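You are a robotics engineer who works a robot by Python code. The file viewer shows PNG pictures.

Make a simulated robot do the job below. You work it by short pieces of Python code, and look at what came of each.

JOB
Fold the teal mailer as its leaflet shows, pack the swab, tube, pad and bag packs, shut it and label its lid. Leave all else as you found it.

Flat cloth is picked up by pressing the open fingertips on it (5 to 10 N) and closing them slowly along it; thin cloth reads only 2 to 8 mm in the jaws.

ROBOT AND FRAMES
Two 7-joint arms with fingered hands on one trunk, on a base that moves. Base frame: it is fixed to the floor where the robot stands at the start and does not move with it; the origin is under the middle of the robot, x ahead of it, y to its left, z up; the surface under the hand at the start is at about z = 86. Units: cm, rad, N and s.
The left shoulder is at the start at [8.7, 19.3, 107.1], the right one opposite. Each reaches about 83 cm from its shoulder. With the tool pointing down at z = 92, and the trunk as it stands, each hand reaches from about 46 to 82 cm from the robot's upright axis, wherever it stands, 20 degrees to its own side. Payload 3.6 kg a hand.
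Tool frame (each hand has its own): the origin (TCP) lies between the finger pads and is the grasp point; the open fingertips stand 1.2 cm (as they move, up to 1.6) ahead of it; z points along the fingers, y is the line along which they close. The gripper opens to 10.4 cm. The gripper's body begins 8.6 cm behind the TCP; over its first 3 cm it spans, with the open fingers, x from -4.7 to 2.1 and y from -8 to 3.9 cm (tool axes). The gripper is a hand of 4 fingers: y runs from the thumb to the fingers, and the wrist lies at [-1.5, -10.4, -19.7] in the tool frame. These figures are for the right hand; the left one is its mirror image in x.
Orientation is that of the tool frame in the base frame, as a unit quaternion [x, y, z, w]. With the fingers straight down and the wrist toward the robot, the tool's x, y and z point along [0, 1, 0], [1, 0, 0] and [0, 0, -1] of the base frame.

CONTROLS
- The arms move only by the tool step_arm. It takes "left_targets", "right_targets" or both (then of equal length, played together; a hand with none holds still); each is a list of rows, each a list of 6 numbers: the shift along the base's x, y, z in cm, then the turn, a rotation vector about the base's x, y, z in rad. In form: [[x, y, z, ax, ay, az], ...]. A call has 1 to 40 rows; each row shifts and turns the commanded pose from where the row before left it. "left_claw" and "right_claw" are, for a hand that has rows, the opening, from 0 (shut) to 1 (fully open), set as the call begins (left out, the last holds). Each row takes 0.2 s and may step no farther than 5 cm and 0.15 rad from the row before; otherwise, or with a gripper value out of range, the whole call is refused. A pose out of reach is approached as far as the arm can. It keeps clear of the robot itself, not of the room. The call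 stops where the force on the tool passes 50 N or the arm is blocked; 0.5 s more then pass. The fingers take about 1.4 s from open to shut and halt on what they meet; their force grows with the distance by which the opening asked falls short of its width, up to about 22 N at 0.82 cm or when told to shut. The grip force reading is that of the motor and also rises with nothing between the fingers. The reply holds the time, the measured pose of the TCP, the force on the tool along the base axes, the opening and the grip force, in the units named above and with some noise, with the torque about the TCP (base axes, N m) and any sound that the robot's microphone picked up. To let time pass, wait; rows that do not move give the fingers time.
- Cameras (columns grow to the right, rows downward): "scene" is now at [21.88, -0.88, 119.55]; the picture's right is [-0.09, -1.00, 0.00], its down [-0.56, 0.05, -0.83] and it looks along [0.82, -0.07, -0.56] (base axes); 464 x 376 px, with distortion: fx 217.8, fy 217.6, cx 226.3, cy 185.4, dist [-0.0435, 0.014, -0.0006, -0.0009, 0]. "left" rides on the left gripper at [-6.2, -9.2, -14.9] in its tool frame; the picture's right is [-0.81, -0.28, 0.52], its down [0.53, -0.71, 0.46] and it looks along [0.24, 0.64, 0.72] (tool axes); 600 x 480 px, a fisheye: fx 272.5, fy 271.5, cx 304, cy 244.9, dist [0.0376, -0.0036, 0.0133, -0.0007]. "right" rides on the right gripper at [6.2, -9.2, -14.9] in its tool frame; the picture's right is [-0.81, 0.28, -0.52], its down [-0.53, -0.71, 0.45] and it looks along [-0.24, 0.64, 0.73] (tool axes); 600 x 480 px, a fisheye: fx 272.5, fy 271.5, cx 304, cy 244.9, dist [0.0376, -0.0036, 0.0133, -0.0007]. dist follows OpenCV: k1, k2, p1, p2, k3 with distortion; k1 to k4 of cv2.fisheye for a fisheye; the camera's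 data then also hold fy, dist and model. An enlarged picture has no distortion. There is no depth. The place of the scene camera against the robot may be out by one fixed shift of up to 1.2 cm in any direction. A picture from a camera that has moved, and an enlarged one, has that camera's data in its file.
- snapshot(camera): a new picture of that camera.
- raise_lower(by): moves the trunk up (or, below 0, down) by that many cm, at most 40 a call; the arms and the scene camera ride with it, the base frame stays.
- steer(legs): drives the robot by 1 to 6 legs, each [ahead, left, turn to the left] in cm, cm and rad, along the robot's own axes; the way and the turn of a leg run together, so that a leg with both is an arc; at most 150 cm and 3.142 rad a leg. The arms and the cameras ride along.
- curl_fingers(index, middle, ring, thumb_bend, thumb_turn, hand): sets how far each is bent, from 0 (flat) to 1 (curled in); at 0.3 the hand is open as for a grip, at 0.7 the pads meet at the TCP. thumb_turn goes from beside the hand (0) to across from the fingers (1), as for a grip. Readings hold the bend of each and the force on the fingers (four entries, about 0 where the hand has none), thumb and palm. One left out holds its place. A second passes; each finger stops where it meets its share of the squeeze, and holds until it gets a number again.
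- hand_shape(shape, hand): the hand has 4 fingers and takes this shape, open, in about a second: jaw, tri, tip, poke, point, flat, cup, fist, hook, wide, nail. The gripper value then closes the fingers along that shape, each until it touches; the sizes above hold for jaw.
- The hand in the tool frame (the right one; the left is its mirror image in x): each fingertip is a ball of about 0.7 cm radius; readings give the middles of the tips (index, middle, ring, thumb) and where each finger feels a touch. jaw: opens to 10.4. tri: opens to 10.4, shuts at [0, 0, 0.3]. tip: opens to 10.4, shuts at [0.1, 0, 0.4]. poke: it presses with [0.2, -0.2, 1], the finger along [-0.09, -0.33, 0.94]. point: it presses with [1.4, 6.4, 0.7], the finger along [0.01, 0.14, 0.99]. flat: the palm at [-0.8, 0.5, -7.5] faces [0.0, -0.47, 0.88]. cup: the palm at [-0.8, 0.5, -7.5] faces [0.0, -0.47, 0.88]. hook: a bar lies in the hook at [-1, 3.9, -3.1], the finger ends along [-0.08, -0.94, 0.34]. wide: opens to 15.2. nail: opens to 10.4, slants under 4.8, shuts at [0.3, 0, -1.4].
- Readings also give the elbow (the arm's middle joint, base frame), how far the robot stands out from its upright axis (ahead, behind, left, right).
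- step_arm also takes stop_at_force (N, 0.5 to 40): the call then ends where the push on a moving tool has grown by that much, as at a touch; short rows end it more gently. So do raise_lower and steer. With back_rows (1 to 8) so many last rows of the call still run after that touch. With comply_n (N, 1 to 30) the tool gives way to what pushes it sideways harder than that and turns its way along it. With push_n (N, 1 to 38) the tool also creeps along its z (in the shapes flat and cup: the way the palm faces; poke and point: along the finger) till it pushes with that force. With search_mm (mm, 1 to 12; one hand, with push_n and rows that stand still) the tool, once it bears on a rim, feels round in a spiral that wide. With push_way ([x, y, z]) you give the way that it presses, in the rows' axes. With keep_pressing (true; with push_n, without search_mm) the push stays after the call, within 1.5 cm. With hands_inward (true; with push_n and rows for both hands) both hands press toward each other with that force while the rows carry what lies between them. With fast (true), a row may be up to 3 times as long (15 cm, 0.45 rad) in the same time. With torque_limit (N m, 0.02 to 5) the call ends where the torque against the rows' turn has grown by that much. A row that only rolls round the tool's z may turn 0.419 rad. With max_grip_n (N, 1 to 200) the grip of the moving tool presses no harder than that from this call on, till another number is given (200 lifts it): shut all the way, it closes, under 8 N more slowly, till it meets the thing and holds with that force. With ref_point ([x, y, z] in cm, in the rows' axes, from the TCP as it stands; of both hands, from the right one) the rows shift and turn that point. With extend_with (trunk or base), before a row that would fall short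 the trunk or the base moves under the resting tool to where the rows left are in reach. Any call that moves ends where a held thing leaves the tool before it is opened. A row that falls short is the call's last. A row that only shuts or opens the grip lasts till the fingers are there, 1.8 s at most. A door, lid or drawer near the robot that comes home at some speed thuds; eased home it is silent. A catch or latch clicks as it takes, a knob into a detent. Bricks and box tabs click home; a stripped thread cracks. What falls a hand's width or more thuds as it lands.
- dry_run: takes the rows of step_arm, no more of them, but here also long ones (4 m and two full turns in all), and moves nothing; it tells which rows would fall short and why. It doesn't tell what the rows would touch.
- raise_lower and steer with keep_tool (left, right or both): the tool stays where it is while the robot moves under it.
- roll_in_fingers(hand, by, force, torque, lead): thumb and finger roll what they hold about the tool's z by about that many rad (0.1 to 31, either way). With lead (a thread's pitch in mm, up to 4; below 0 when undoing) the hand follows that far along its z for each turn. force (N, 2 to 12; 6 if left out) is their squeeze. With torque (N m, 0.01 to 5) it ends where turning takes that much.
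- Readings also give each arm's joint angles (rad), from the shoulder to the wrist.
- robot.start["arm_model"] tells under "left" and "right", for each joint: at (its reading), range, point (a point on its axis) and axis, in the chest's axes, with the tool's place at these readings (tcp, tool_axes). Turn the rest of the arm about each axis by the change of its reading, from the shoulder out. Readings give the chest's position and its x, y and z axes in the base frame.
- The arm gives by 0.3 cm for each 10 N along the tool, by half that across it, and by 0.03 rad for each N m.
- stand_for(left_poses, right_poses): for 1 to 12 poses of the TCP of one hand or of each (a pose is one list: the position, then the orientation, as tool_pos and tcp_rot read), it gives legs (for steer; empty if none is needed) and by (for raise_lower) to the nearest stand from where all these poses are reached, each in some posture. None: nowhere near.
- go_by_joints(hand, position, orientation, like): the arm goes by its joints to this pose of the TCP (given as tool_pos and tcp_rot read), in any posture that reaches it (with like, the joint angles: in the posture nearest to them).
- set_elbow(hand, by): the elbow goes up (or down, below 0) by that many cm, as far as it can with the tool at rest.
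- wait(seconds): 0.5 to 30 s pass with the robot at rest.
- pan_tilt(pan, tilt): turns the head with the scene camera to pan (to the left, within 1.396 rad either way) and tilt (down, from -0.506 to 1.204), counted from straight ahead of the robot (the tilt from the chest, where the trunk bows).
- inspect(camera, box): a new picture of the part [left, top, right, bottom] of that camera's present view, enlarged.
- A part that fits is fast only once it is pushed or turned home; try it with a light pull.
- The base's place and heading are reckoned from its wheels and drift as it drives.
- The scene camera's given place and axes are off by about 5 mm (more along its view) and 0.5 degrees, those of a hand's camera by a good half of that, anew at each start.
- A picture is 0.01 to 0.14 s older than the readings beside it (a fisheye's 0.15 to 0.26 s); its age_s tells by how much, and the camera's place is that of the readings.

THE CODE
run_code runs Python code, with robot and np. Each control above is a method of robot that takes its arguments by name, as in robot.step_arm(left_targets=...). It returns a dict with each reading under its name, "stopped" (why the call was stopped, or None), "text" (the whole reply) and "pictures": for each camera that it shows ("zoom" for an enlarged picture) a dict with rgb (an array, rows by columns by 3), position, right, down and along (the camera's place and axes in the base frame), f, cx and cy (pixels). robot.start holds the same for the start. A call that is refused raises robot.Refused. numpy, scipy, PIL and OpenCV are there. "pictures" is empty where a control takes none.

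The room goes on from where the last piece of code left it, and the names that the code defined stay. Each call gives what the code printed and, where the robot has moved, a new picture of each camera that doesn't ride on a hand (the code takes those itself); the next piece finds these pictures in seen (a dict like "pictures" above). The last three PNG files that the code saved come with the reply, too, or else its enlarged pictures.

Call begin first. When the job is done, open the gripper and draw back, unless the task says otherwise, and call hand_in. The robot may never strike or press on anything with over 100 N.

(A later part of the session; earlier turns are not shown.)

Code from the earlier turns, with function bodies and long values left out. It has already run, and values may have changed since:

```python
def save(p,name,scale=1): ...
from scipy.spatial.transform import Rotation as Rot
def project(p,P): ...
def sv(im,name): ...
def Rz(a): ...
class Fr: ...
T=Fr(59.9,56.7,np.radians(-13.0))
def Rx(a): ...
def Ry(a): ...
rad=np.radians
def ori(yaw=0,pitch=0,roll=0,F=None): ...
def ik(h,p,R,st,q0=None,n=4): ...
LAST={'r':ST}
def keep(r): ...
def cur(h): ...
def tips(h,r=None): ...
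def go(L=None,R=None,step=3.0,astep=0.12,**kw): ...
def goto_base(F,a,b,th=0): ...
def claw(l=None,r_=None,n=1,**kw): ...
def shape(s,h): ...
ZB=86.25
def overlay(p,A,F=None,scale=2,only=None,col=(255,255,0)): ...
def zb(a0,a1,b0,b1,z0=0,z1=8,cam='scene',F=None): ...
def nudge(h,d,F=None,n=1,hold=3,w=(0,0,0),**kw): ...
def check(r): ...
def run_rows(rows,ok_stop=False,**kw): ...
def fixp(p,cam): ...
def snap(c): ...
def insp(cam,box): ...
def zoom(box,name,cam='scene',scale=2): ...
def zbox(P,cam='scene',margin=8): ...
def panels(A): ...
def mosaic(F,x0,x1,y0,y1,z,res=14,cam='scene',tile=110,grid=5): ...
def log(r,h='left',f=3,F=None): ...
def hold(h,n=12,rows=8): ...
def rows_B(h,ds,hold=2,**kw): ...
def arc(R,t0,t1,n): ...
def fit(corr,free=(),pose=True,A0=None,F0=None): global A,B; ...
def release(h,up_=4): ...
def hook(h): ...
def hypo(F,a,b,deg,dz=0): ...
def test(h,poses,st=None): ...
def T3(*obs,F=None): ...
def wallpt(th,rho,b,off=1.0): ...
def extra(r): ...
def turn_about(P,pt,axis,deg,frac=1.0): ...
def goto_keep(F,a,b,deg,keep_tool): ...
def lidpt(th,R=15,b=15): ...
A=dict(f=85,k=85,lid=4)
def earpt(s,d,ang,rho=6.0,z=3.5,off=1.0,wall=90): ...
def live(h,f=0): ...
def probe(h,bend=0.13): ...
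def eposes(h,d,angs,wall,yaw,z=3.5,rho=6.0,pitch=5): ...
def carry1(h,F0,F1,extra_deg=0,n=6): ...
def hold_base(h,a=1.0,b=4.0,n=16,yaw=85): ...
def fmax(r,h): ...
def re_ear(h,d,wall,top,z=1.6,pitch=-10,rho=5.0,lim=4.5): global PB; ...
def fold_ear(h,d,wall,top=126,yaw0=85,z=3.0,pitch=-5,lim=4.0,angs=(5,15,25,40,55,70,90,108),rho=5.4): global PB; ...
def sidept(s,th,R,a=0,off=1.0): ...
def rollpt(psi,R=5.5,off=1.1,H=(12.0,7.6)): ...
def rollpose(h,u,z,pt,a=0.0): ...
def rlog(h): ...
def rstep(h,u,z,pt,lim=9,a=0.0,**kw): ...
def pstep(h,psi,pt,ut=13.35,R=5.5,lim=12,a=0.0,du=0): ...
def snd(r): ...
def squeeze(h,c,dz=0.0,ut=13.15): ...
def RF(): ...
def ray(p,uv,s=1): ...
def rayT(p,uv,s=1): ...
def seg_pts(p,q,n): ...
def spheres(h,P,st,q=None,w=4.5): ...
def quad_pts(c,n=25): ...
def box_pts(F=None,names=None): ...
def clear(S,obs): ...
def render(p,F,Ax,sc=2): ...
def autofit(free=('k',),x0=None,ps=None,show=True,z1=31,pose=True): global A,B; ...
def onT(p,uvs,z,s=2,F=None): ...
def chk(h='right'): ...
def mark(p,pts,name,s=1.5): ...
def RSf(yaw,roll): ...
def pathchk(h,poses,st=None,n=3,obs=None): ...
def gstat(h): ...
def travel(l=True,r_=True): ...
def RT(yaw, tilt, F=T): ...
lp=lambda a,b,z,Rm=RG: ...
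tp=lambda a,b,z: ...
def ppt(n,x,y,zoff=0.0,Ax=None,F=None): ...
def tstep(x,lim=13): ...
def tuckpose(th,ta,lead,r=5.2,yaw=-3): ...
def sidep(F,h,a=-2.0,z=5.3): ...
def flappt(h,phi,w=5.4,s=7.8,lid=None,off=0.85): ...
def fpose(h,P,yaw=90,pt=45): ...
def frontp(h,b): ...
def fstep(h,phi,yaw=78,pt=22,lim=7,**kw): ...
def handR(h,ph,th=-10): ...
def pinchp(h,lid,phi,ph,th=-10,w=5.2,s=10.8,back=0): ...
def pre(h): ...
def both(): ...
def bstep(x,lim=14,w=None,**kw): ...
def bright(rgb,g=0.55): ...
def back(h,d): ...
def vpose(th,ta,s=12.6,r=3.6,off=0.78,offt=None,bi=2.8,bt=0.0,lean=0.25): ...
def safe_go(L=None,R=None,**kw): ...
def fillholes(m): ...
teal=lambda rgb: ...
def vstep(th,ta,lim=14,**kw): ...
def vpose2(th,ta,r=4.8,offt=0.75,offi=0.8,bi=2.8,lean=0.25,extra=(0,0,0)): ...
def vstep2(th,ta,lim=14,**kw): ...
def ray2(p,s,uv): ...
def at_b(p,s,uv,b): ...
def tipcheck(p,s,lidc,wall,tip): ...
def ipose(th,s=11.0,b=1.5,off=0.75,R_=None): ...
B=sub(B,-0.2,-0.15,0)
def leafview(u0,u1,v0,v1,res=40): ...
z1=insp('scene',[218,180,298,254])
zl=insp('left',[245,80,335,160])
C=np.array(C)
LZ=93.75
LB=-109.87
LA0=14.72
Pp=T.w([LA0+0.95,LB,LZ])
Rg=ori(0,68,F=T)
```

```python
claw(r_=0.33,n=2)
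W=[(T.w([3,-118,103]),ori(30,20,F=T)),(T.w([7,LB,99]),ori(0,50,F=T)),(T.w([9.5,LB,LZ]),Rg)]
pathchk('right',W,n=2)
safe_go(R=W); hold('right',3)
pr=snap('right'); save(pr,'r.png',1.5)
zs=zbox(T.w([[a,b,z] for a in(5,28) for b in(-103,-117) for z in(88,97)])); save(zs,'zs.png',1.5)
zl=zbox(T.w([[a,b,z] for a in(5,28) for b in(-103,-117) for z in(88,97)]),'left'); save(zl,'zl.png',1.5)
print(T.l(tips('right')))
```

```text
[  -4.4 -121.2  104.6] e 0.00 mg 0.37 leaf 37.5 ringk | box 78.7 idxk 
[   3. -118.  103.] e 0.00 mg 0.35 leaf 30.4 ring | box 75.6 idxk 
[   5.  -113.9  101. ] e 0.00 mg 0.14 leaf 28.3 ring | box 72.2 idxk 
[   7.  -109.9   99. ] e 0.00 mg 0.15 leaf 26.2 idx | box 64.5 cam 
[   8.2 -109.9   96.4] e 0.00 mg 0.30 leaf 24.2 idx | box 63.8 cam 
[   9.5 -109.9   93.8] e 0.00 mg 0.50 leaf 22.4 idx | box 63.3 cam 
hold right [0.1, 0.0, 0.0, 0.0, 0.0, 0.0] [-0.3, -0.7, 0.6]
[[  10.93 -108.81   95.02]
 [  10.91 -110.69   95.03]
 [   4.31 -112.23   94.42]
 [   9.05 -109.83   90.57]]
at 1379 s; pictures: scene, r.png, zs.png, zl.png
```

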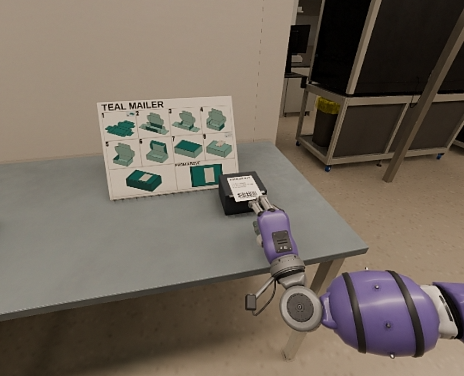

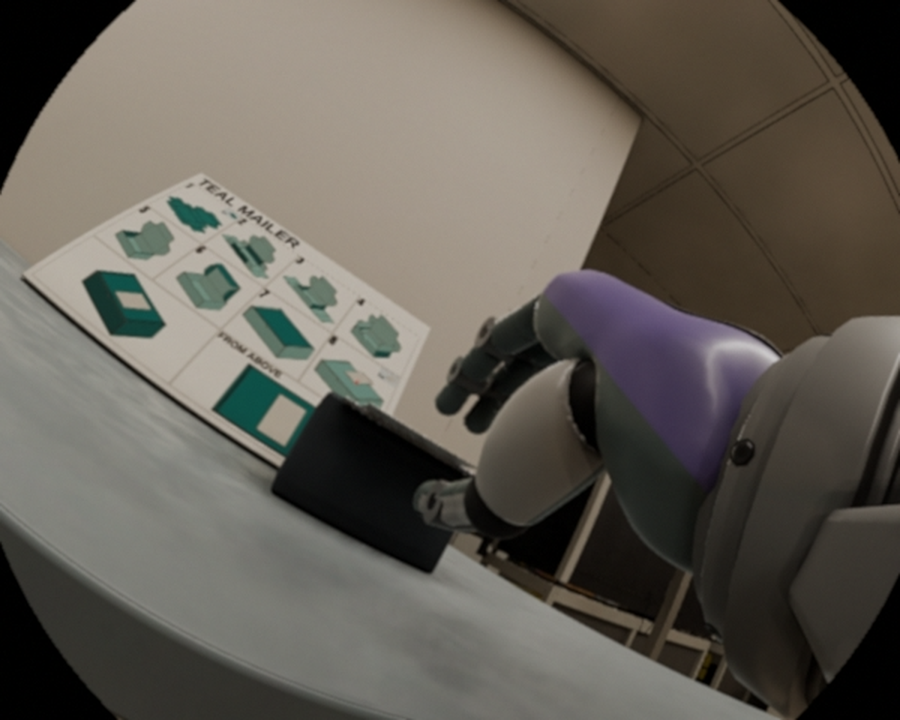

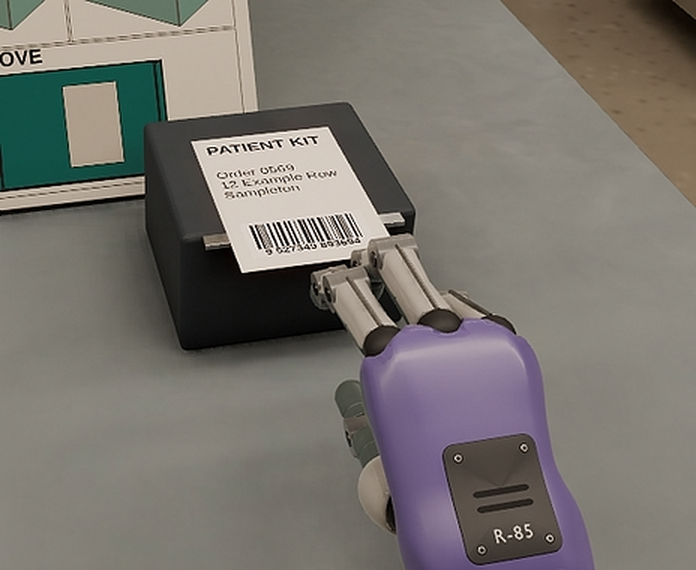

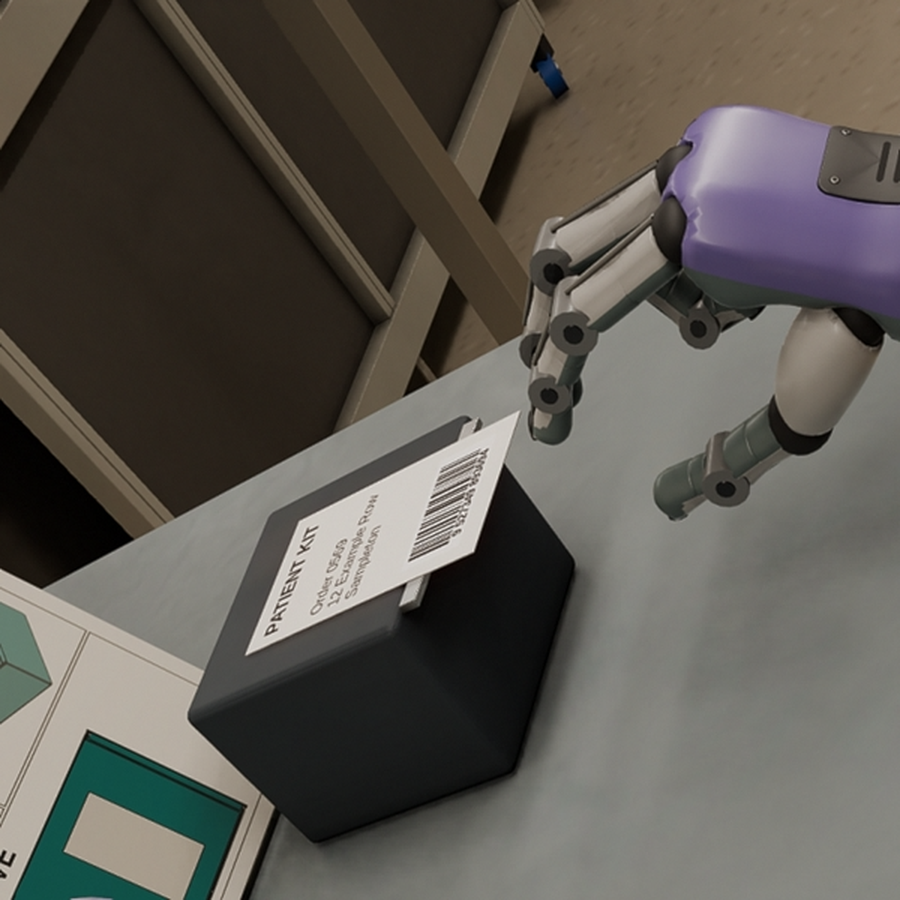

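```python
p,R=cur('right'); print(T.l(p), np.degrees(Rot.from_matrix(R@Rg.T).as_rotvec()))
r=hold('right',4); print(LAST['r']['text'][:1500])
C=np.array([T3((zs,1.5,a),(zl,1.5,b),F=T) for a,b in [((191,141),(245,655)),((328,127),(299,518)),((241,272),(474,553))]])
```

```text
[   9.65 -109.79   92.98] [-0.47 -0.01 -0.25]
hold right [0.1, 0.0, 0.0, 0.1, 0.0, 0.1] [0.7, 0.5, -0.9]
time_s: 1380.5
left_tool_pos: [34.34, 0.54, 106.02]
left_tcp_rot: [0.989, 0.149, 0.001, -0.001]
left_wrist_force: [0.2, -0.2, -0.2]
left_mean force: [-0.07, 0.03, -0.01]
left_torque: [0.02, -0.01, 0.01]
left_width: 9.7
left_gripper_force: 0.2
left_shape: jaw
left_bend: [0.33, 0.32, 0.32, 0.34, 0.97]
left_finger forces: [0.1, 0.0, 0.1, 0.0, 0.0, 0.1]
left_fingertips: [[-0.63, 5.34, 0.4], [1.09, 5.47, 0.37], [2.63, 5.58, 0.03], [0.02, -5.64, 0.12]]
left_joint angles: [1.306, 1.874, -0.637, 2.138, 2.279, -1.127, -0.761]
left_elbow: [7.51, 24.89, 123.58]
right_tool_pos: [44.54, -52.37, 91.45]
right_tcp_rot: [0.648, 0.516, 0.345, 0.441]
right_wrist_force: [0.7, 0.5, -0.9]
right_mean force: [0.05, 0.05, -0.12]
right_still pressing with: 4
right_torque: [0.02, -0.02, -0.01]
right_width: 3.21
right_gripper_force: 0.2
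right_shape: tri
right_bend: [0.57, 0.57, 0.95, 0.57, 1.0]
right_finger forces: [0.1, 0.0, 0.0, 0.1, 0.0, 0.1]
right_fingertips: [[0.97, 2.38, 0.42], [-0.91, 2.37, 0.42], [-2.47, -0.67, -5.47], [-0.02, -2.46, 0.35]]
right_joint angles: [1.269, 0.904, -1.557, 1.943, -1.114, -1.309, 2.032]
right_elbow: [5.16, -68.74, 101.25]
right joints allow a turn about the tool's z of: [3.316, -2.094]
trunk travel left (down, up): [-39.7, 13.9]
robot x, y, heading: [-6.8, -22.89, -0.228]
stands out: [59.0, 26.0, 56.5, 48.4]
chest position: [-1.62, -24.02, 117.45]
chest axes: [[0.857, -0.1989, -0.4754], [0.2261, 0.9741, 0.0], [0.4631, -0.1075, 0.8798]]
head pan, tilt: [-0.199, 0.602]
st
[  26.26 -106.09   93.65] [0.11, 0.11]
[  26.1  -113.67   93.75] [0.16, 0.16]
[  14.89 -106.12   93.54] [0.08, 0.08]
at 1381 s; pictures: scene
```

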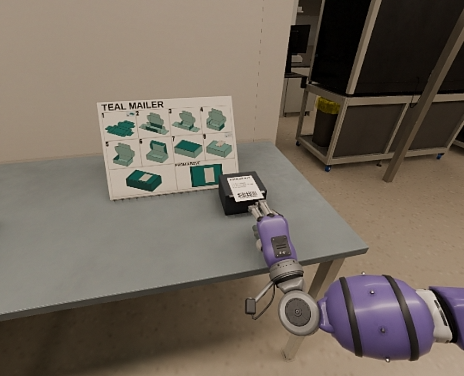

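```python
go(R=(T.w([9.5,LB,LZ]),Rg),step=1)
r=keep(robot.wait(seconds=1)); p,R=cur('right'); print(T.l(p), np.degrees(Rot.from_matrix(R@Rg.T).as_rotvec()), [k for k in r if 'press' in k], r['right_mean force'])
zr=zbox(T.w([[a,b,z] for a in(9,18) for b in(-104,-116) for z in(90,97)]),'right'); save(zr,'zr.png',1.5)
print(T.l(tips('right')))
```

```text
[   9.45 -109.87   93.74] [ 0.16 -0.03  0.28] [] [-0.27, -0.18, -0.07]
[[  10.72 -108.9    95.79]
 [  10.73 -110.78   95.78]
 [   4.14 -112.37   95.16]
 [   8.85 -109.89   91.33]]
at 1383 s; pictures: scene, zr.png
```

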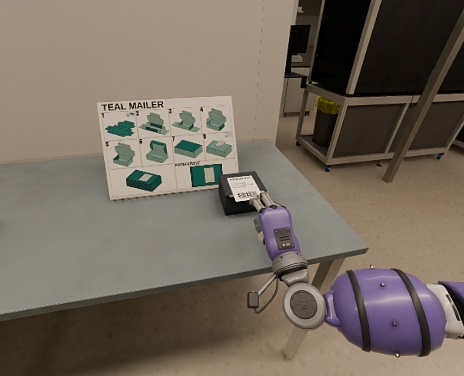

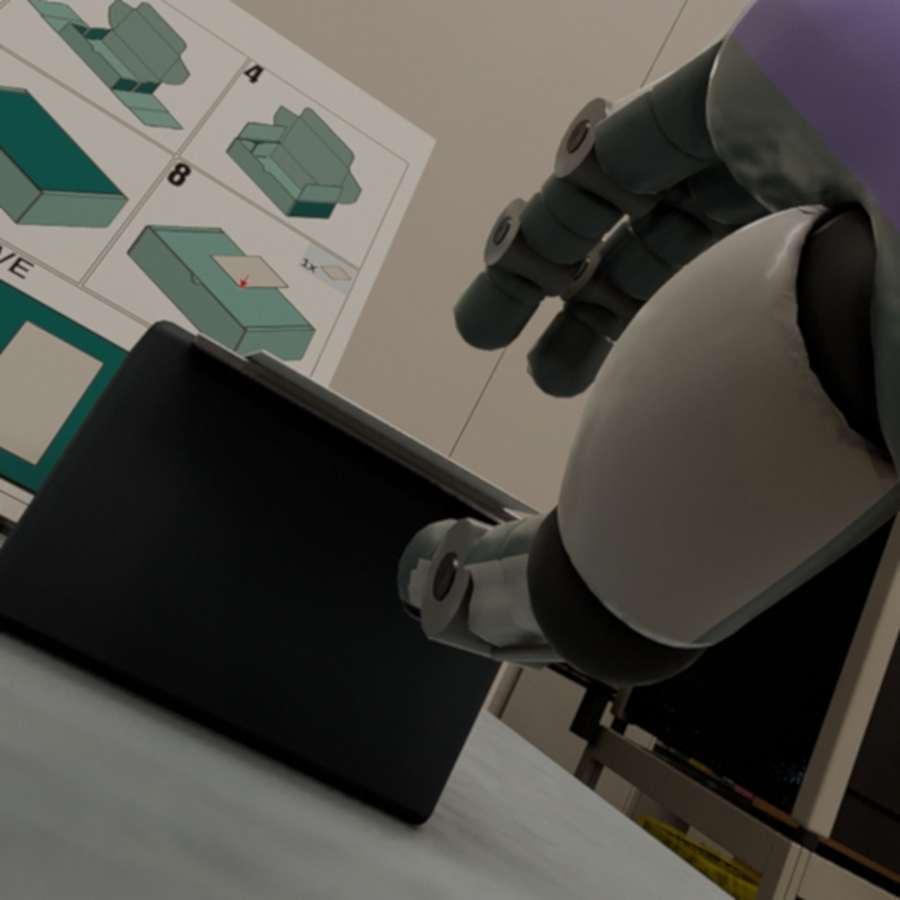

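```python
T3((zr,1.5,(263,351)),(zl,1.5,(474,553)),F=T); T3((zr,1.5,(263,351)),(zs,1.5,(241,272)),F=T)
Rg=ori(0,72,F=T)
claw(r_=0.22,n=2)
Pp=T.w([15.8,-109.88,93.75])
go(R=(Pp-T.R@[3.5,0,0],Rg),step=1,astep=0.03)
r=go(R=(Pp,Rg),step=0.5,stop_at_force=2.5)
r=keep(robot.wait(seconds=0.8)); print(T.l(tips('right')), r['right_mean force'], r['right_finger forces'])
BOXD=T.w([[a,b,z] for a in(11,27) for b in(-104,-116) for z in(90,97)])
zr=zbox(T.w([[a,b,z] for a in(13,18) for b in(-105,-115) for z in(91,96)]),'right'); save(zr,'zr.png',1.5)
zl=zbox(BOXD,'left'); save(zl,'zl.png',1.5)
zs=zbox(BOXD); save(zs,'zs.png',1.5)
```

```text
[  15.04 -106.22   93.49] [0.05, 0.05]
[  14.9  -106.16   93.44] [0.02, 0.02]
[[  16.61 -109.09   95.49]
 [  16.67 -110.76   95.57]
 [  10.25 -112.29   94.95]
 [  15.34 -109.85   92.03]] [0.31, 0.08, 0.17] [0.1, 0.0, 0.0, 0.1, 0.1, 0.0]
at 1387 s; pictures: scene, zr.png, zl.png, zs.png
```

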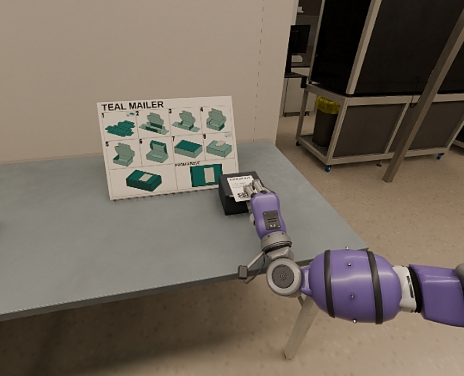

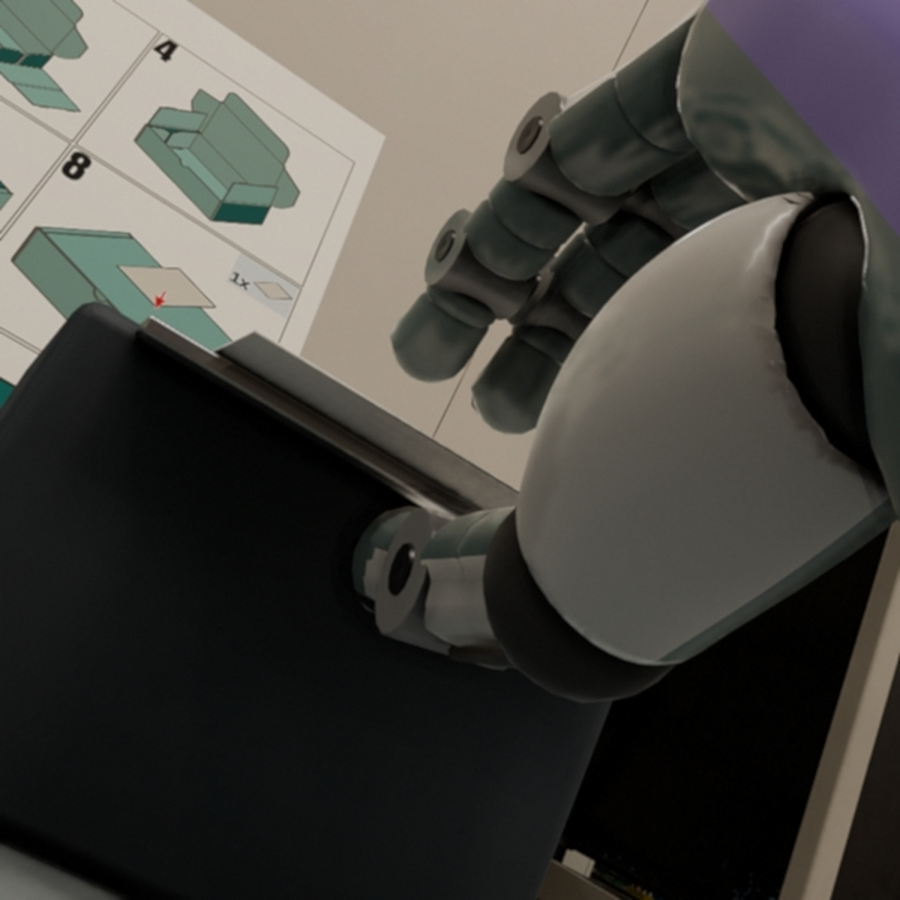

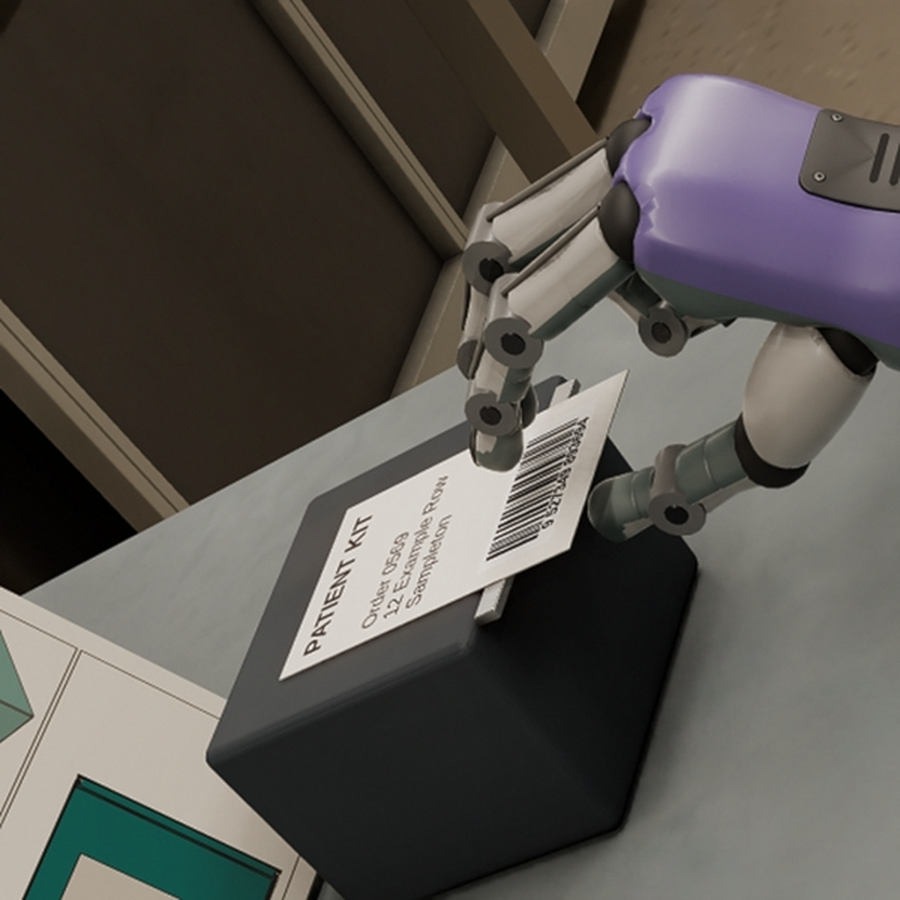

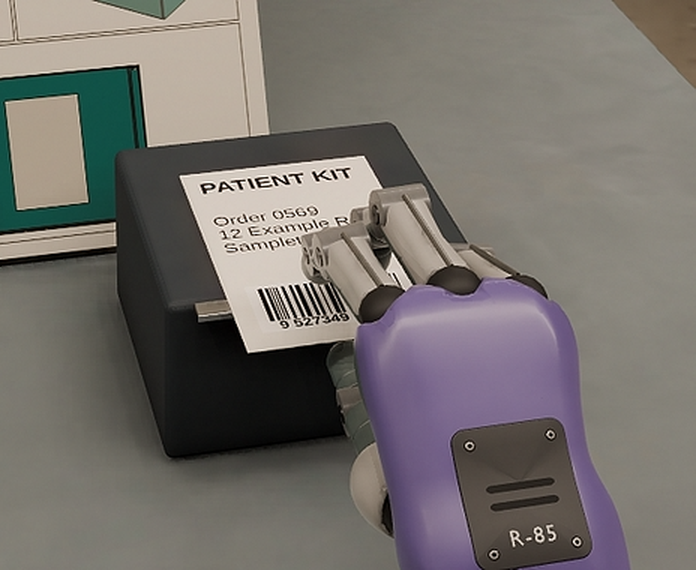

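```python
nudge('right',[0.25,0,-0.2],F=T,n=1,hold=2)
def gs(h='right'):
    r=LAST['r']; print(h,'w',r[h+'_width'],'grip',r[h+'_gripper_force'],'ff',r[h+'_finger forces'],'F',(T.R.T@np.array(r.get(h+'_mean force',r[h+'_wrist_force']))).round(1),'tq',r[h+'_torque'],'tips',r[h+'_fingertips'],[ (k,r[k]) for k in r if 'sound' in k or 'hear' in k])
r=claw(r_=0.0,n=8,max_grip_n=7); gs()
r=keep(robot.wait(seconds=1)); gs(); print(T.l(tips('right')))
zr=zbox(T.w([[a,b,z] for a in(13,18) for b in(-105,-115) for z in(91,96)]),'right'); save(zr,'zr.png',1.2)
zl=zbox(BOXD,'left'); save(zl,'zl.png',1.5)
zs=zbox(BOXD); save(zs,'zs.png',1.5)
```

```text
right w 0.01 grip 6.6 ff [4.8, 2.5, 0.0, 0.0, 5.0, 0.0] F [-0. -0.  1.] tq [-0.01, 0.0, 0.0] tips [[0.83, 0.62, 0.36], [-0.96, 0.59, 0.3], [-2.44, -0.5, -6.48], [0.05, -0.59, 0.13]] []
right w 0.01 grip 7.2 ff [4.7, 2.6, 0.1, 0.1, 5.0, 0.1] F [ 0.5 -0.7  2.3] tq [-0.04, -0.03, 0.04] tips [[0.83, 0.62, 0.36], [-0.96, 0.59, 0.3], [-2.44, -0.5, -6.48], [0.05, -0.59, 0.13]] []
[[  16.41 -109.09   93.89]
 [  16.33 -110.88   93.89]
 [   9.53 -112.32   94.91]
 [  15.82 -109.87   92.81]]
at 1392 s; pictures: scene, zr.png, zl.png, zs.png
```

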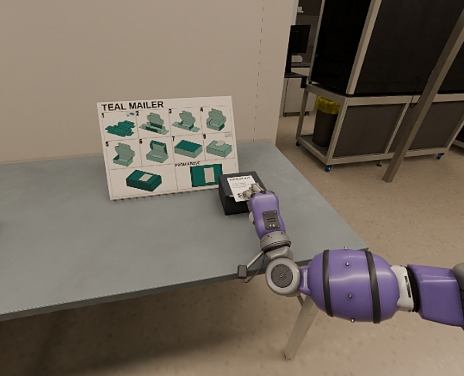

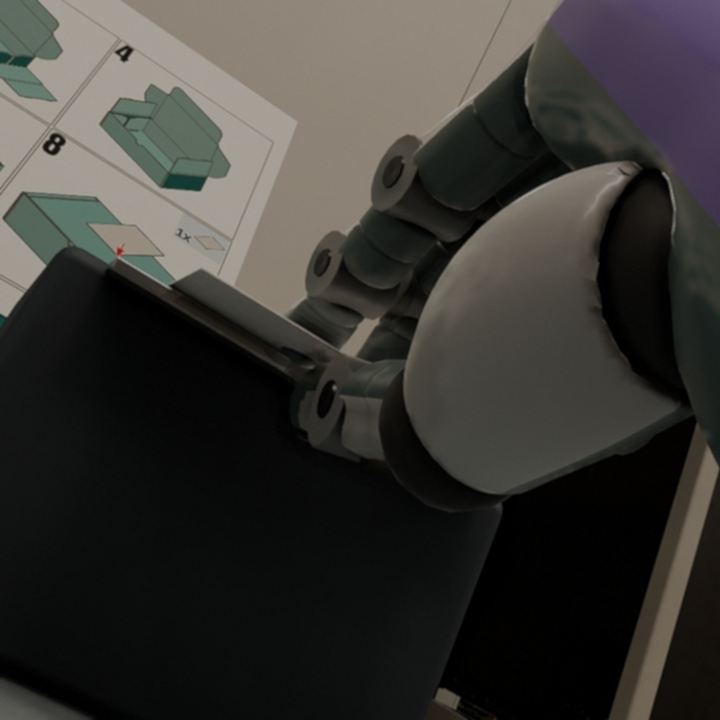

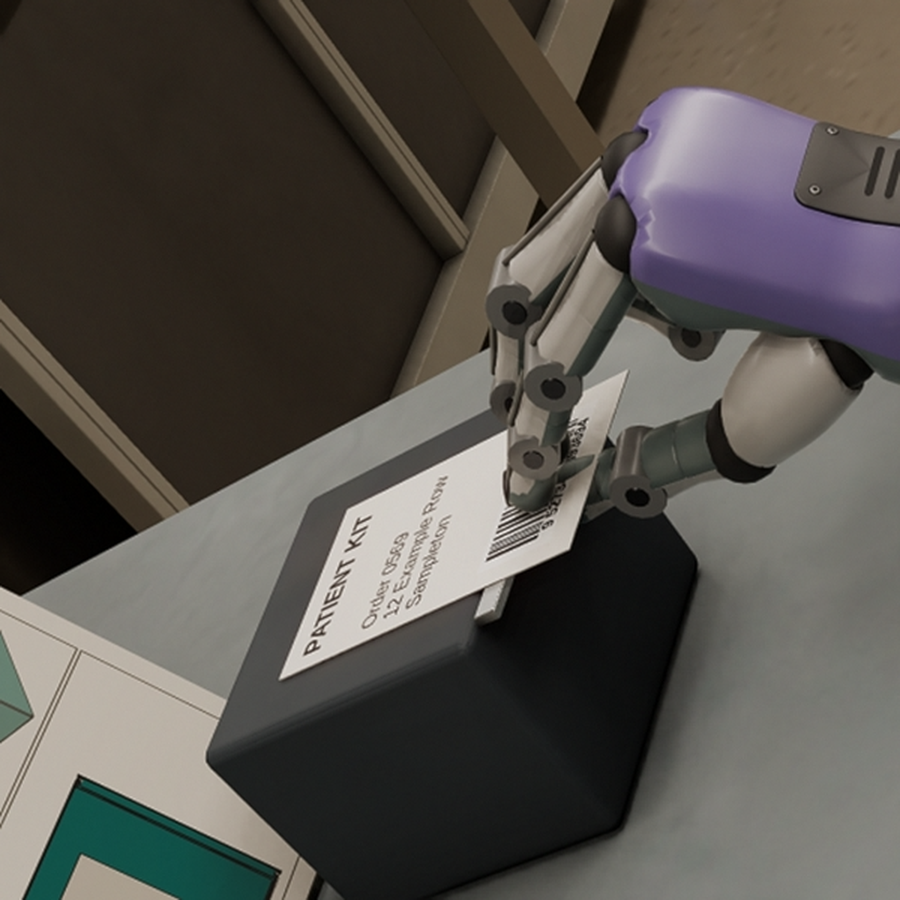

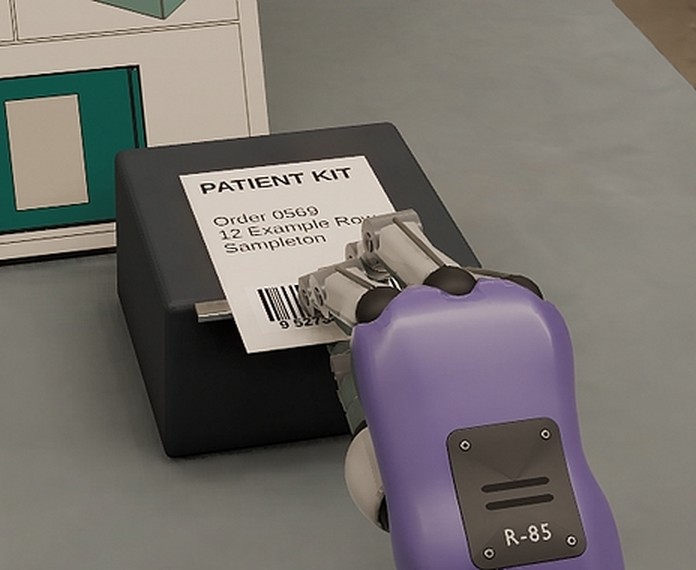

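```python
for i in range(3):
    r=nudge('right',[-0.15,0,0.25],F=T,n=1,hold=3); gs()
zl=zbox(BOXD,'left'); save(zl,'zl.png',1.5)
zs=zbox(BOXD); save(zs,'zs.png',1.5)
```

```text
right w 0.01 grip 6.8 ff [3.8, 2.1, 0.0, 0.0, 5.6, 0.1] F [ 0.5 -0.4  0.5] tq [-0.01, 0.0, -0.03] tips [[0.87, 0.52, 0.34], [-0.96, 0.59, 0.3], [-2.44, -0.5, -6.48], [0.07, -0.72, 0.18]] []
right w 0.01 grip 6.6 ff [3.7, 2.2, 0.1, 0.0, 5.4, 0.0] F [ 0.1 -0.3  0.3] tq [0.01, -0.03, -0.03] tips [[0.87, 0.52, 0.34], [-0.96, 0.59, 0.3], [-2.44, -0.5, -6.48], [0.07, -0.72, 0.18]] []
right w 0.01 grip 7.1 ff [3.4, 2.2, 0.1, 0.1, 5.3, 0.1] F [ 0.4  0.2 -0.1] tq [0.02, 0.0, 0.02] tips [[0.87, 0.52, 0.34], [-0.96, 0.59, 0.3], [-2.44, -0.5, -6.48], [0.07, -0.72, 0.18]] []
at 1395 s; pictures: scene, zl.png, zs.png
```

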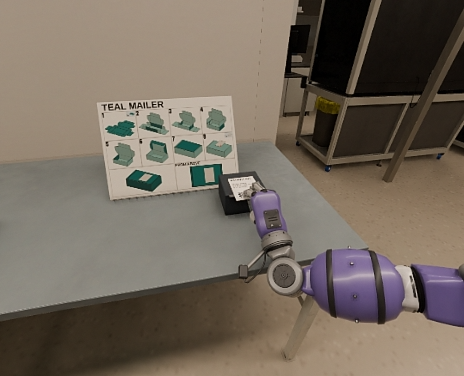

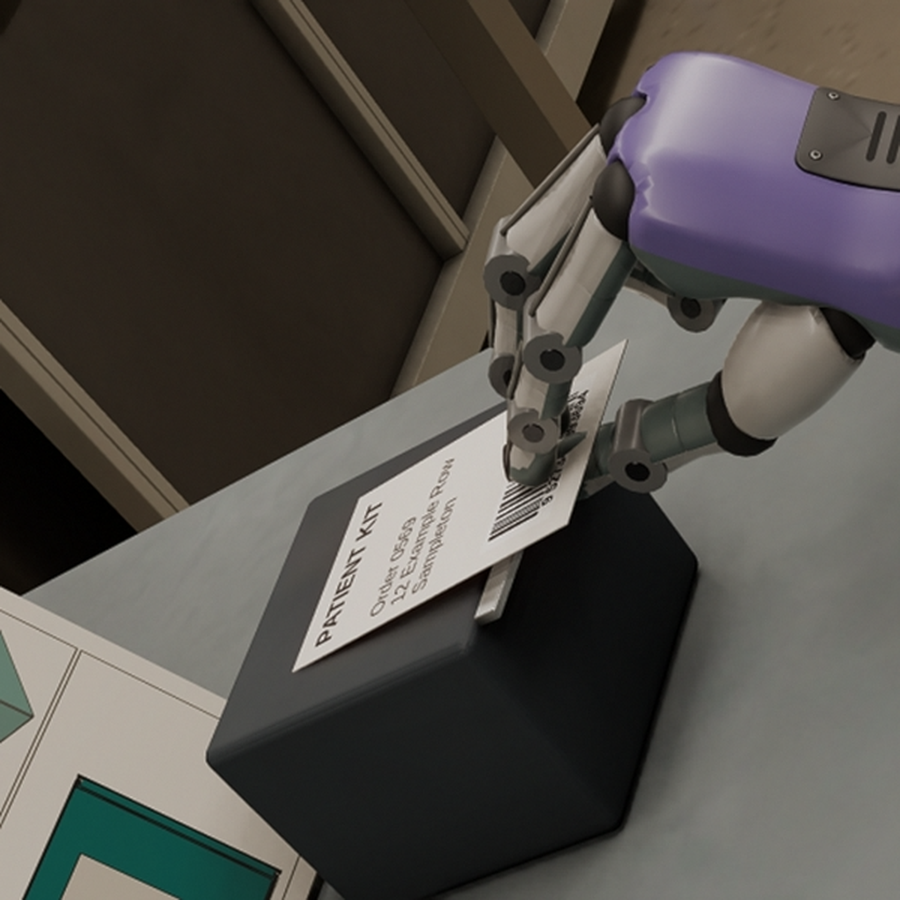

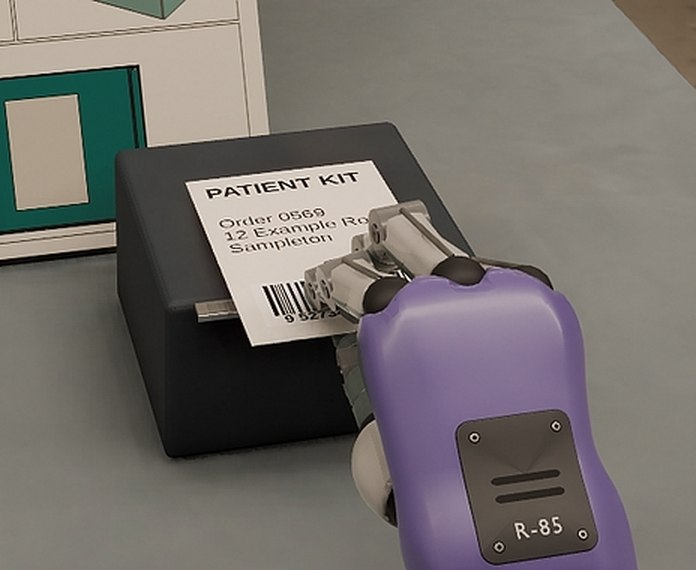

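```python
r=nudge('right',[0,0,4],F=T,n=10,hold=2); gs()
r=nudge('right',[0,0,5],F=T,n=8,hold=3); gs()
def labbox(m=1.5):
    p,R=cur('right'); return p+np.array([[x,y,z] for x in(-4-m,4+m) for y in(-4,2) for z in(-2,11+m)])@R.T
zl=zbox(labbox(),'left'); save(zl,'zl.png',1.5)
zs=zbox(labbox()); save(zs,'zs.png',1.5)
zr=zbox(labbox(0.5),'right'); save(zr,'zr.png',1.5)
```

```text
right w 0.01 grip 6.9 ff [2.8, 2.3, 0.0, 0.0, 4.9, 0.0] F [-0.  -0.2 -0.1] tq [0.01, -0.01, 0.0] tips [[0.87, 0.52, 0.34], [-0.96, 0.59, 0.3], [-2.44, -0.5, -6.48], [-0.05, -0.61, 0.2]] []
right w 0.01 grip 6.4 ff [2.7, 2.2, 0.1, 0.0, 5.2, 0.0] F [-0.1 -0.   0.3] tq [-0.01, 0.0, 0.04] tips [[0.87, 0.52, 0.34], [-0.96, 0.59, 0.3], [-2.44, -0.5, -6.48], [-0.05, -0.61, 0.2]] []
at 1399 s; pictures: scene, zl.png, zs.png, zr.png
```

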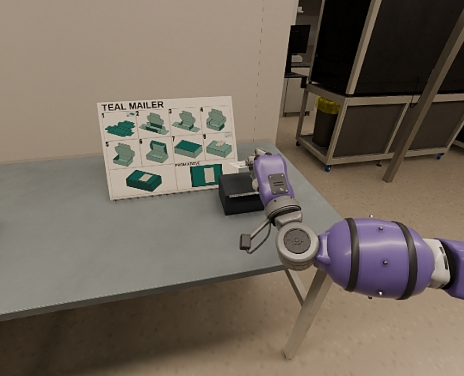

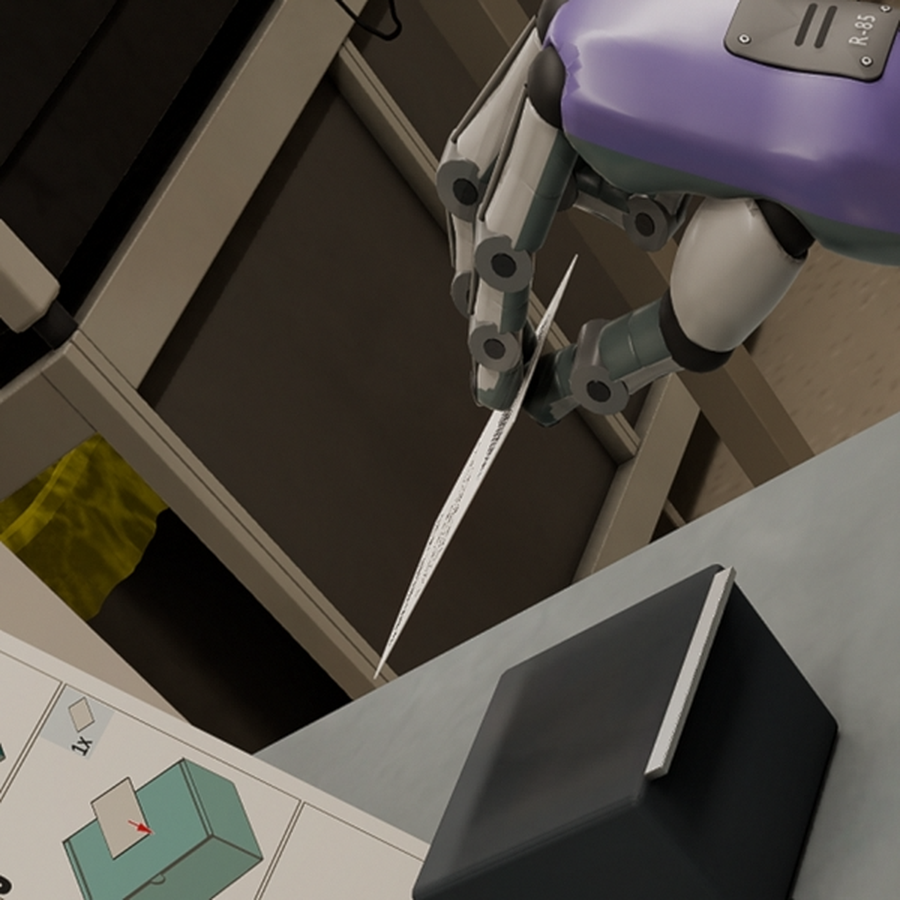

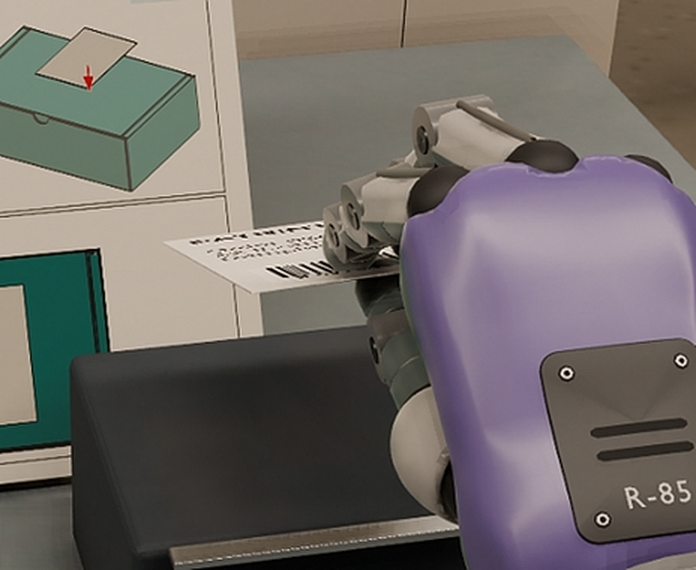

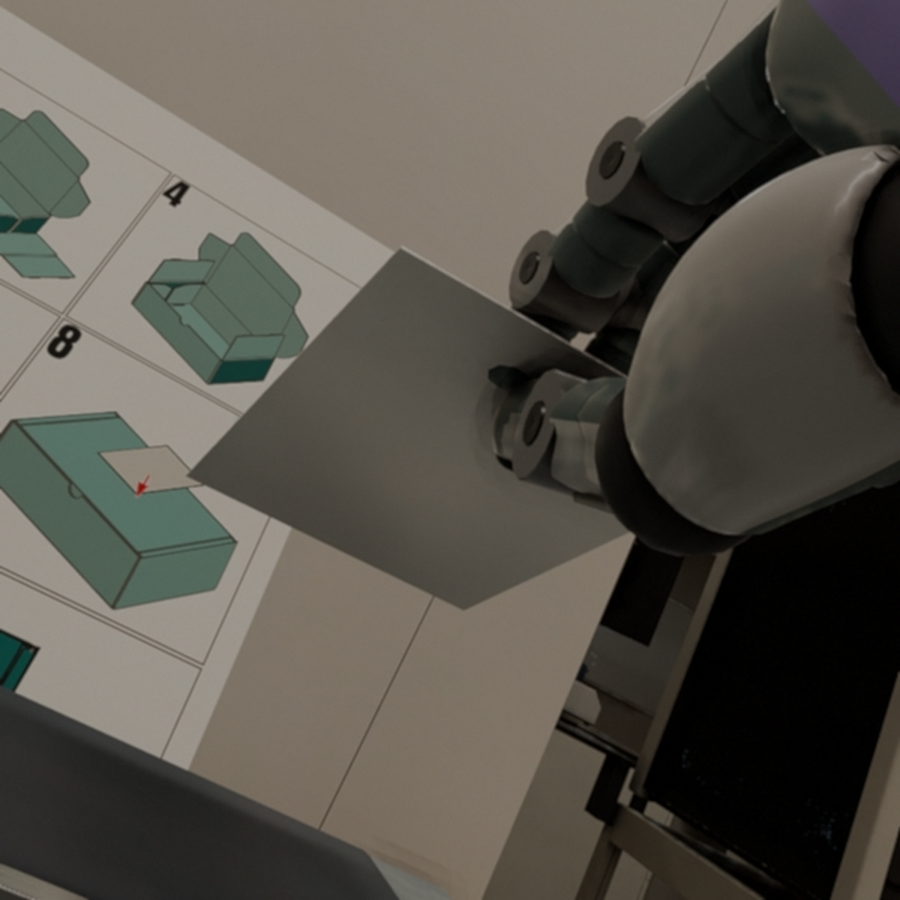

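```python
from scipy.optimize import least_squares
LC=np.array([[5.7,3.8,0],[5.7,-3.8,0],[-5.7,-3.8,0],[-5.7,3.8,0]])  # FL, FR, NR, NL
def labfit(obs,c0,R0_):
    def res(x):
        Rm=Rot.from_rotvec(x[3:]).as_matrix()@R0_; P=c0+x[:3]+LC@Rm.T; out=[]
        for p,s,k,uv,w in obs:
            d=np.linalg.norm(P[k]-np.array(p['position']))
            out+=list(w*(project(p,P[k:k+1])[0]-((np.array(uv)+.5)/s-.5))*d/p['f'])
        return np.array(out)
    s=least_squares(res,np.zeros(6)); print('res',s.fun.round(2))
    return c0+s.x[:3],Rot.from_rotvec(s.x[3:]).as_matrix()@R0_
p,R=cur('right')
c,Rl=labfit([(zr,1.5,3,(402,247),1),(zr,1.5,0,(186,477),1),(zr,1.5,1,(464,609),1),(zs,1.5,3,(251,293),.4),(zs,1.5,0,(163,240),.4),(zl,1.5,0,(375,680),.6),(zl,1.5,2,(577,254),.6)],p+R@[0,0,4.7],T.R@Ry(rad(20)))
print(T.l(c),Rot.from_matrix(T.R.T@Rl).as_euler('ZYX',degrees=True)); print('in tool',((c+LC@Rl.T-p)@R).round(2))
LT=(R.T@(c-p),R.T@Rl)
# only right cam
c2,Rl2=labfit([(zr,1.5,3,(402,247),1),(zr,1.5,0,(186,477),1),(zr,1.5,1,(464,609),1)],c,Rl); print('in tool',((c2+LC@Rl2.T-p)@R).round(2))
```

```text
res [ 0.08 -0.06  0.12 -0.04  0.04 -0.07 -0.01 -0.05 -0.01  0.04  0.16  0.17 -0.01  0.18]
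[  19.97 -110.03  101.53] [-0.23 22.81 -2.13]
in tool [[ 3.67 -0.9  10.43]
 [-3.93 -0.65 10.47]
 [-3.96  0.33 -0.89]
 [ 3.64  0.09 -0.93]]
res [ 0. -0.  0.  0.  0.  0.]
in tool [[ 3.77 -1.06 10.19]
 [-3.83 -0.81 10.24]
 [-3.87  0.06 -1.13]
 [ 3.72 -0.19 -1.18]]
at 1399 s; pictures: none, as the robot has not moved
```

```python
ZL=ZB+7.2
def labpose(tilt,h=0,da=0,db=0,dyaw=0,roll=0):
    "TCP pose with label's far edge middle at B(5.7+da,-2+db,ZL+h), tilted far-end-down"
    Rl=B.R@Rz(rad(dyaw))@Ry(rad(tilt))@Rx(rad(roll)); c=B.w([5.7+da,-2+db,ZL+h])-Rl@[5.7,0,0]
    R=Rl@LT[1].T; return (c-R@LT[0],R)
for a,b in [(-60,0),(-60,6),(-60,12),(-64,6),(-64,12),(-56,6)]:
    st=hypo(B,a,b,0); out=[]
    for P in [labpose(20,6),labpose(20,0),(labpose(20,0)[0]-B.R@[5,0,1.5],labpose(20,0)[1])]:
        q,e,mg=ik('right',P[0],P[1],st); out.append('%.2f'%mg if e<0.01 else 'FAIL')
    out.append('|')
    for yaw in (-45,-60,-80):
      for pit in (0,20):
        q,e,mg=ik('left',B.w([4.5,-2,ZL+1.2]),ori(yaw,pit,F=B),st); out.append('%.2f'%mg if e<0.01 else 'FAIL')
    print(a,b,out)
```

```text
-60 0 ['0.48', '0.63', '0.53', '|', '0.64', '0.78', '0.61', '0.75', '0.50', '0.62']
-60 6 ['0.39', '0.54', '0.44', '|', '0.49', '0.65', '0.46', '0.63', '0.31', '0.49']
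-60 12 ['0.34', '0.49', '0.39', '|', '0.32', '0.51', '0.27', '0.49', 'FAIL', '0.33']
-64 6 ['0.52', '0.67', '0.55', '|', '0.36', '0.57', '0.24', '0.52', 'FAIL', 'FAIL']
-64 12 ['0.47', '0.62', '0.50', '|', '0.04', '0.43', 'FAIL', '0.37', 'FAIL', 'FAIL']
-56 6 ['0.27', '0.42', '0.35', '|', '0.58', '0.71', '0.57', '0.71', '0.49', '0.61']
at 1399 s; pictures: none, as the robot has not moved
```

```python
r=nudge('right',[-2,0,1],F=T,n=3,hold=1)
goto_base(B,-60,0,0); gs()
keep(robot.pan_tilt(pan=0.0,tilt=0.6))
zs=zb(-10,10,-14,14,0,9); zl=zb(-10,10,-14,14,0,9,cam='left')
save(zs,'zs.png',1.5); save(zl,'zl.png',1.5)
```

```text
base at [-59.85  -0.1 ] -0.3651476536531238 None
right w 0.01 grip 6.8 ff [2.6, 2.2, 0.0, 0.0, 4.8, 0.1] F [-0.5  0.3  0.4] tq [0.0, 0.01, 0.0] tips [[0.87, 0.52, 0.34], [-0.96, 0.59, 0.3], [-2.49, -0.44, -6.62], [-0.05, -0.61, 0.2]] []
at 1408 s; pictures: scene, zs.png, zl.png
```

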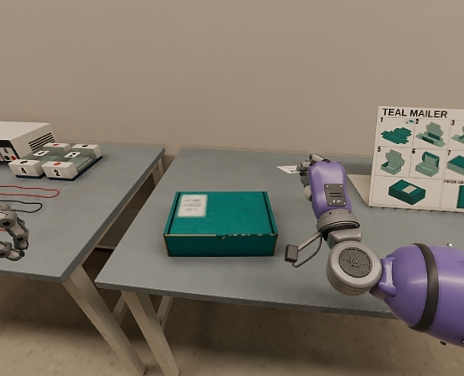

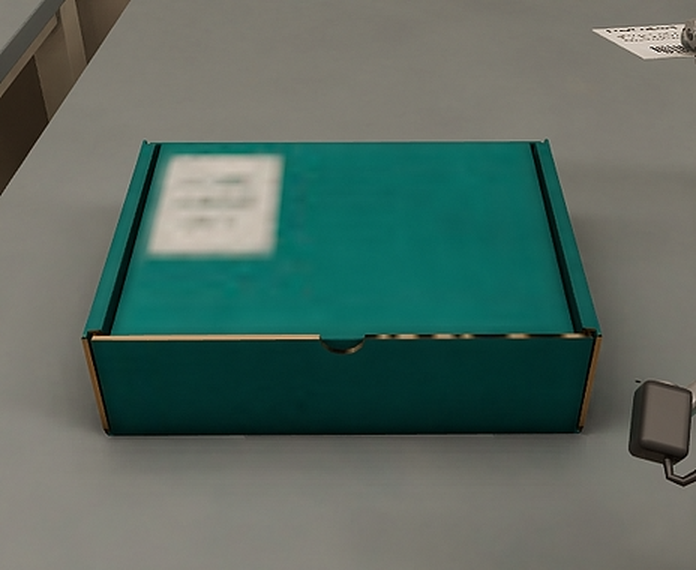

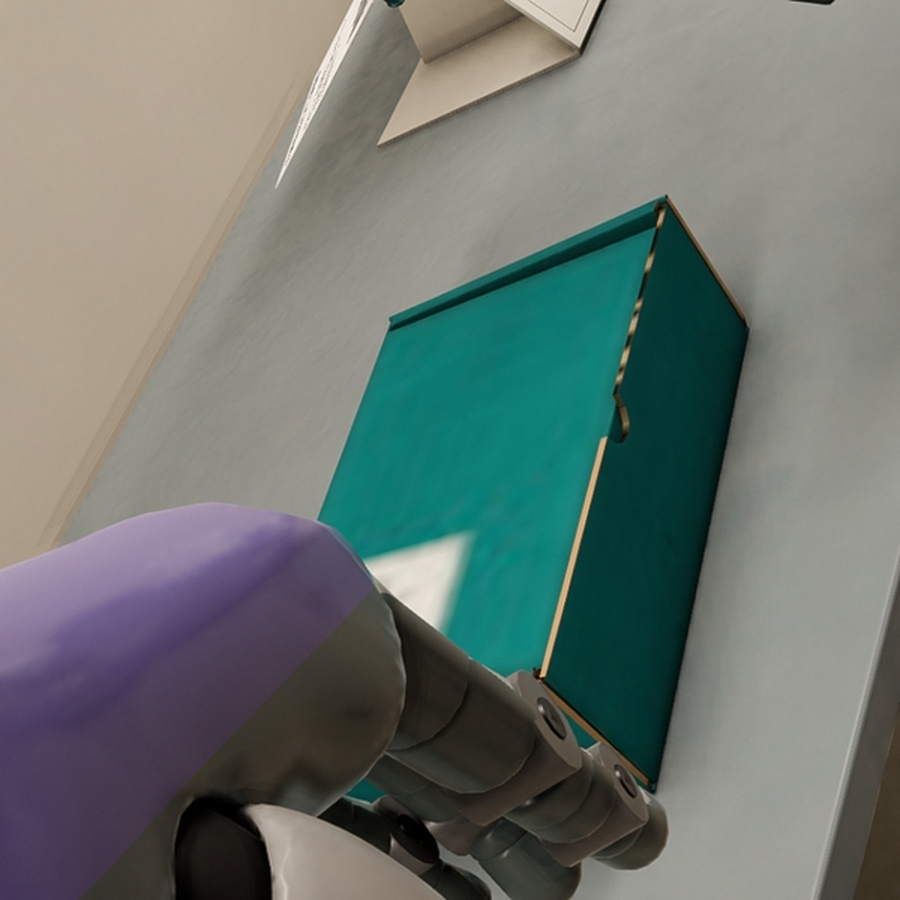

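```python
autofit(free=(),ps=[zs],show=False)
for nm,a,b in [('topFR',(599,334),(666,197)),('botFR',(582,431),(748,326)),('topRR',(547,140),(390,318)),('botFL',(106,435),(655,791)),('notchL',(319,336),(605,438)),('notchR',(366,336),(618,394))]:
    print(nm,end=' '); X=T3((zs,1.5,a),(zl,1.5,b))
r=shape('poke','left'); r=keep(robot.wait(seconds=1)); print(r['left_fingertips'],r['left_bend'])
RL=ori(-60,10,F=B)
safe_go(L=[(B.w([-5,16,106]),RL),(B.w([3,9,102]),RL)])
r=keep(robot.wait(seconds=0.6)); pl=snap('left'); sv(overlay(pl,A,scale=1.5),'l.png')
zl=zb(-9,9,-13,13,0,8,cam='left'); save(zl,'zl.png',1.5)
```

```text
shift [0.1  0.46 0.05] {} miss 0.013 B in T [ 16.7  -26.33] 6.7
topFR [ -7.59 -12.48  93.39] [0.06, 0.06]
botFR [ -7.51 -12.59  85.99] [0.09, 0.09]
topRR [  8.52 -12.49  93.39] [0.12, 0.12]
botFL [-7.68 12.49 86.08] [0.1, 0.1]
notchL [-7.58  1.1  93.32] [0.06, 0.06]
notchR [-7.62 -1.18 93.3 ] [0.03, 0.03]
[[-0.15, 0.07, 0.28], [0.97, -0.38, -4.77], [2.48, -0.64, -5.53], [-0.53, -0.31, -4.04]] [0.71, 0.93, 0.95, 1.0, 1.0]
at 1414 s; pictures: scene, l.png, zl.png
```

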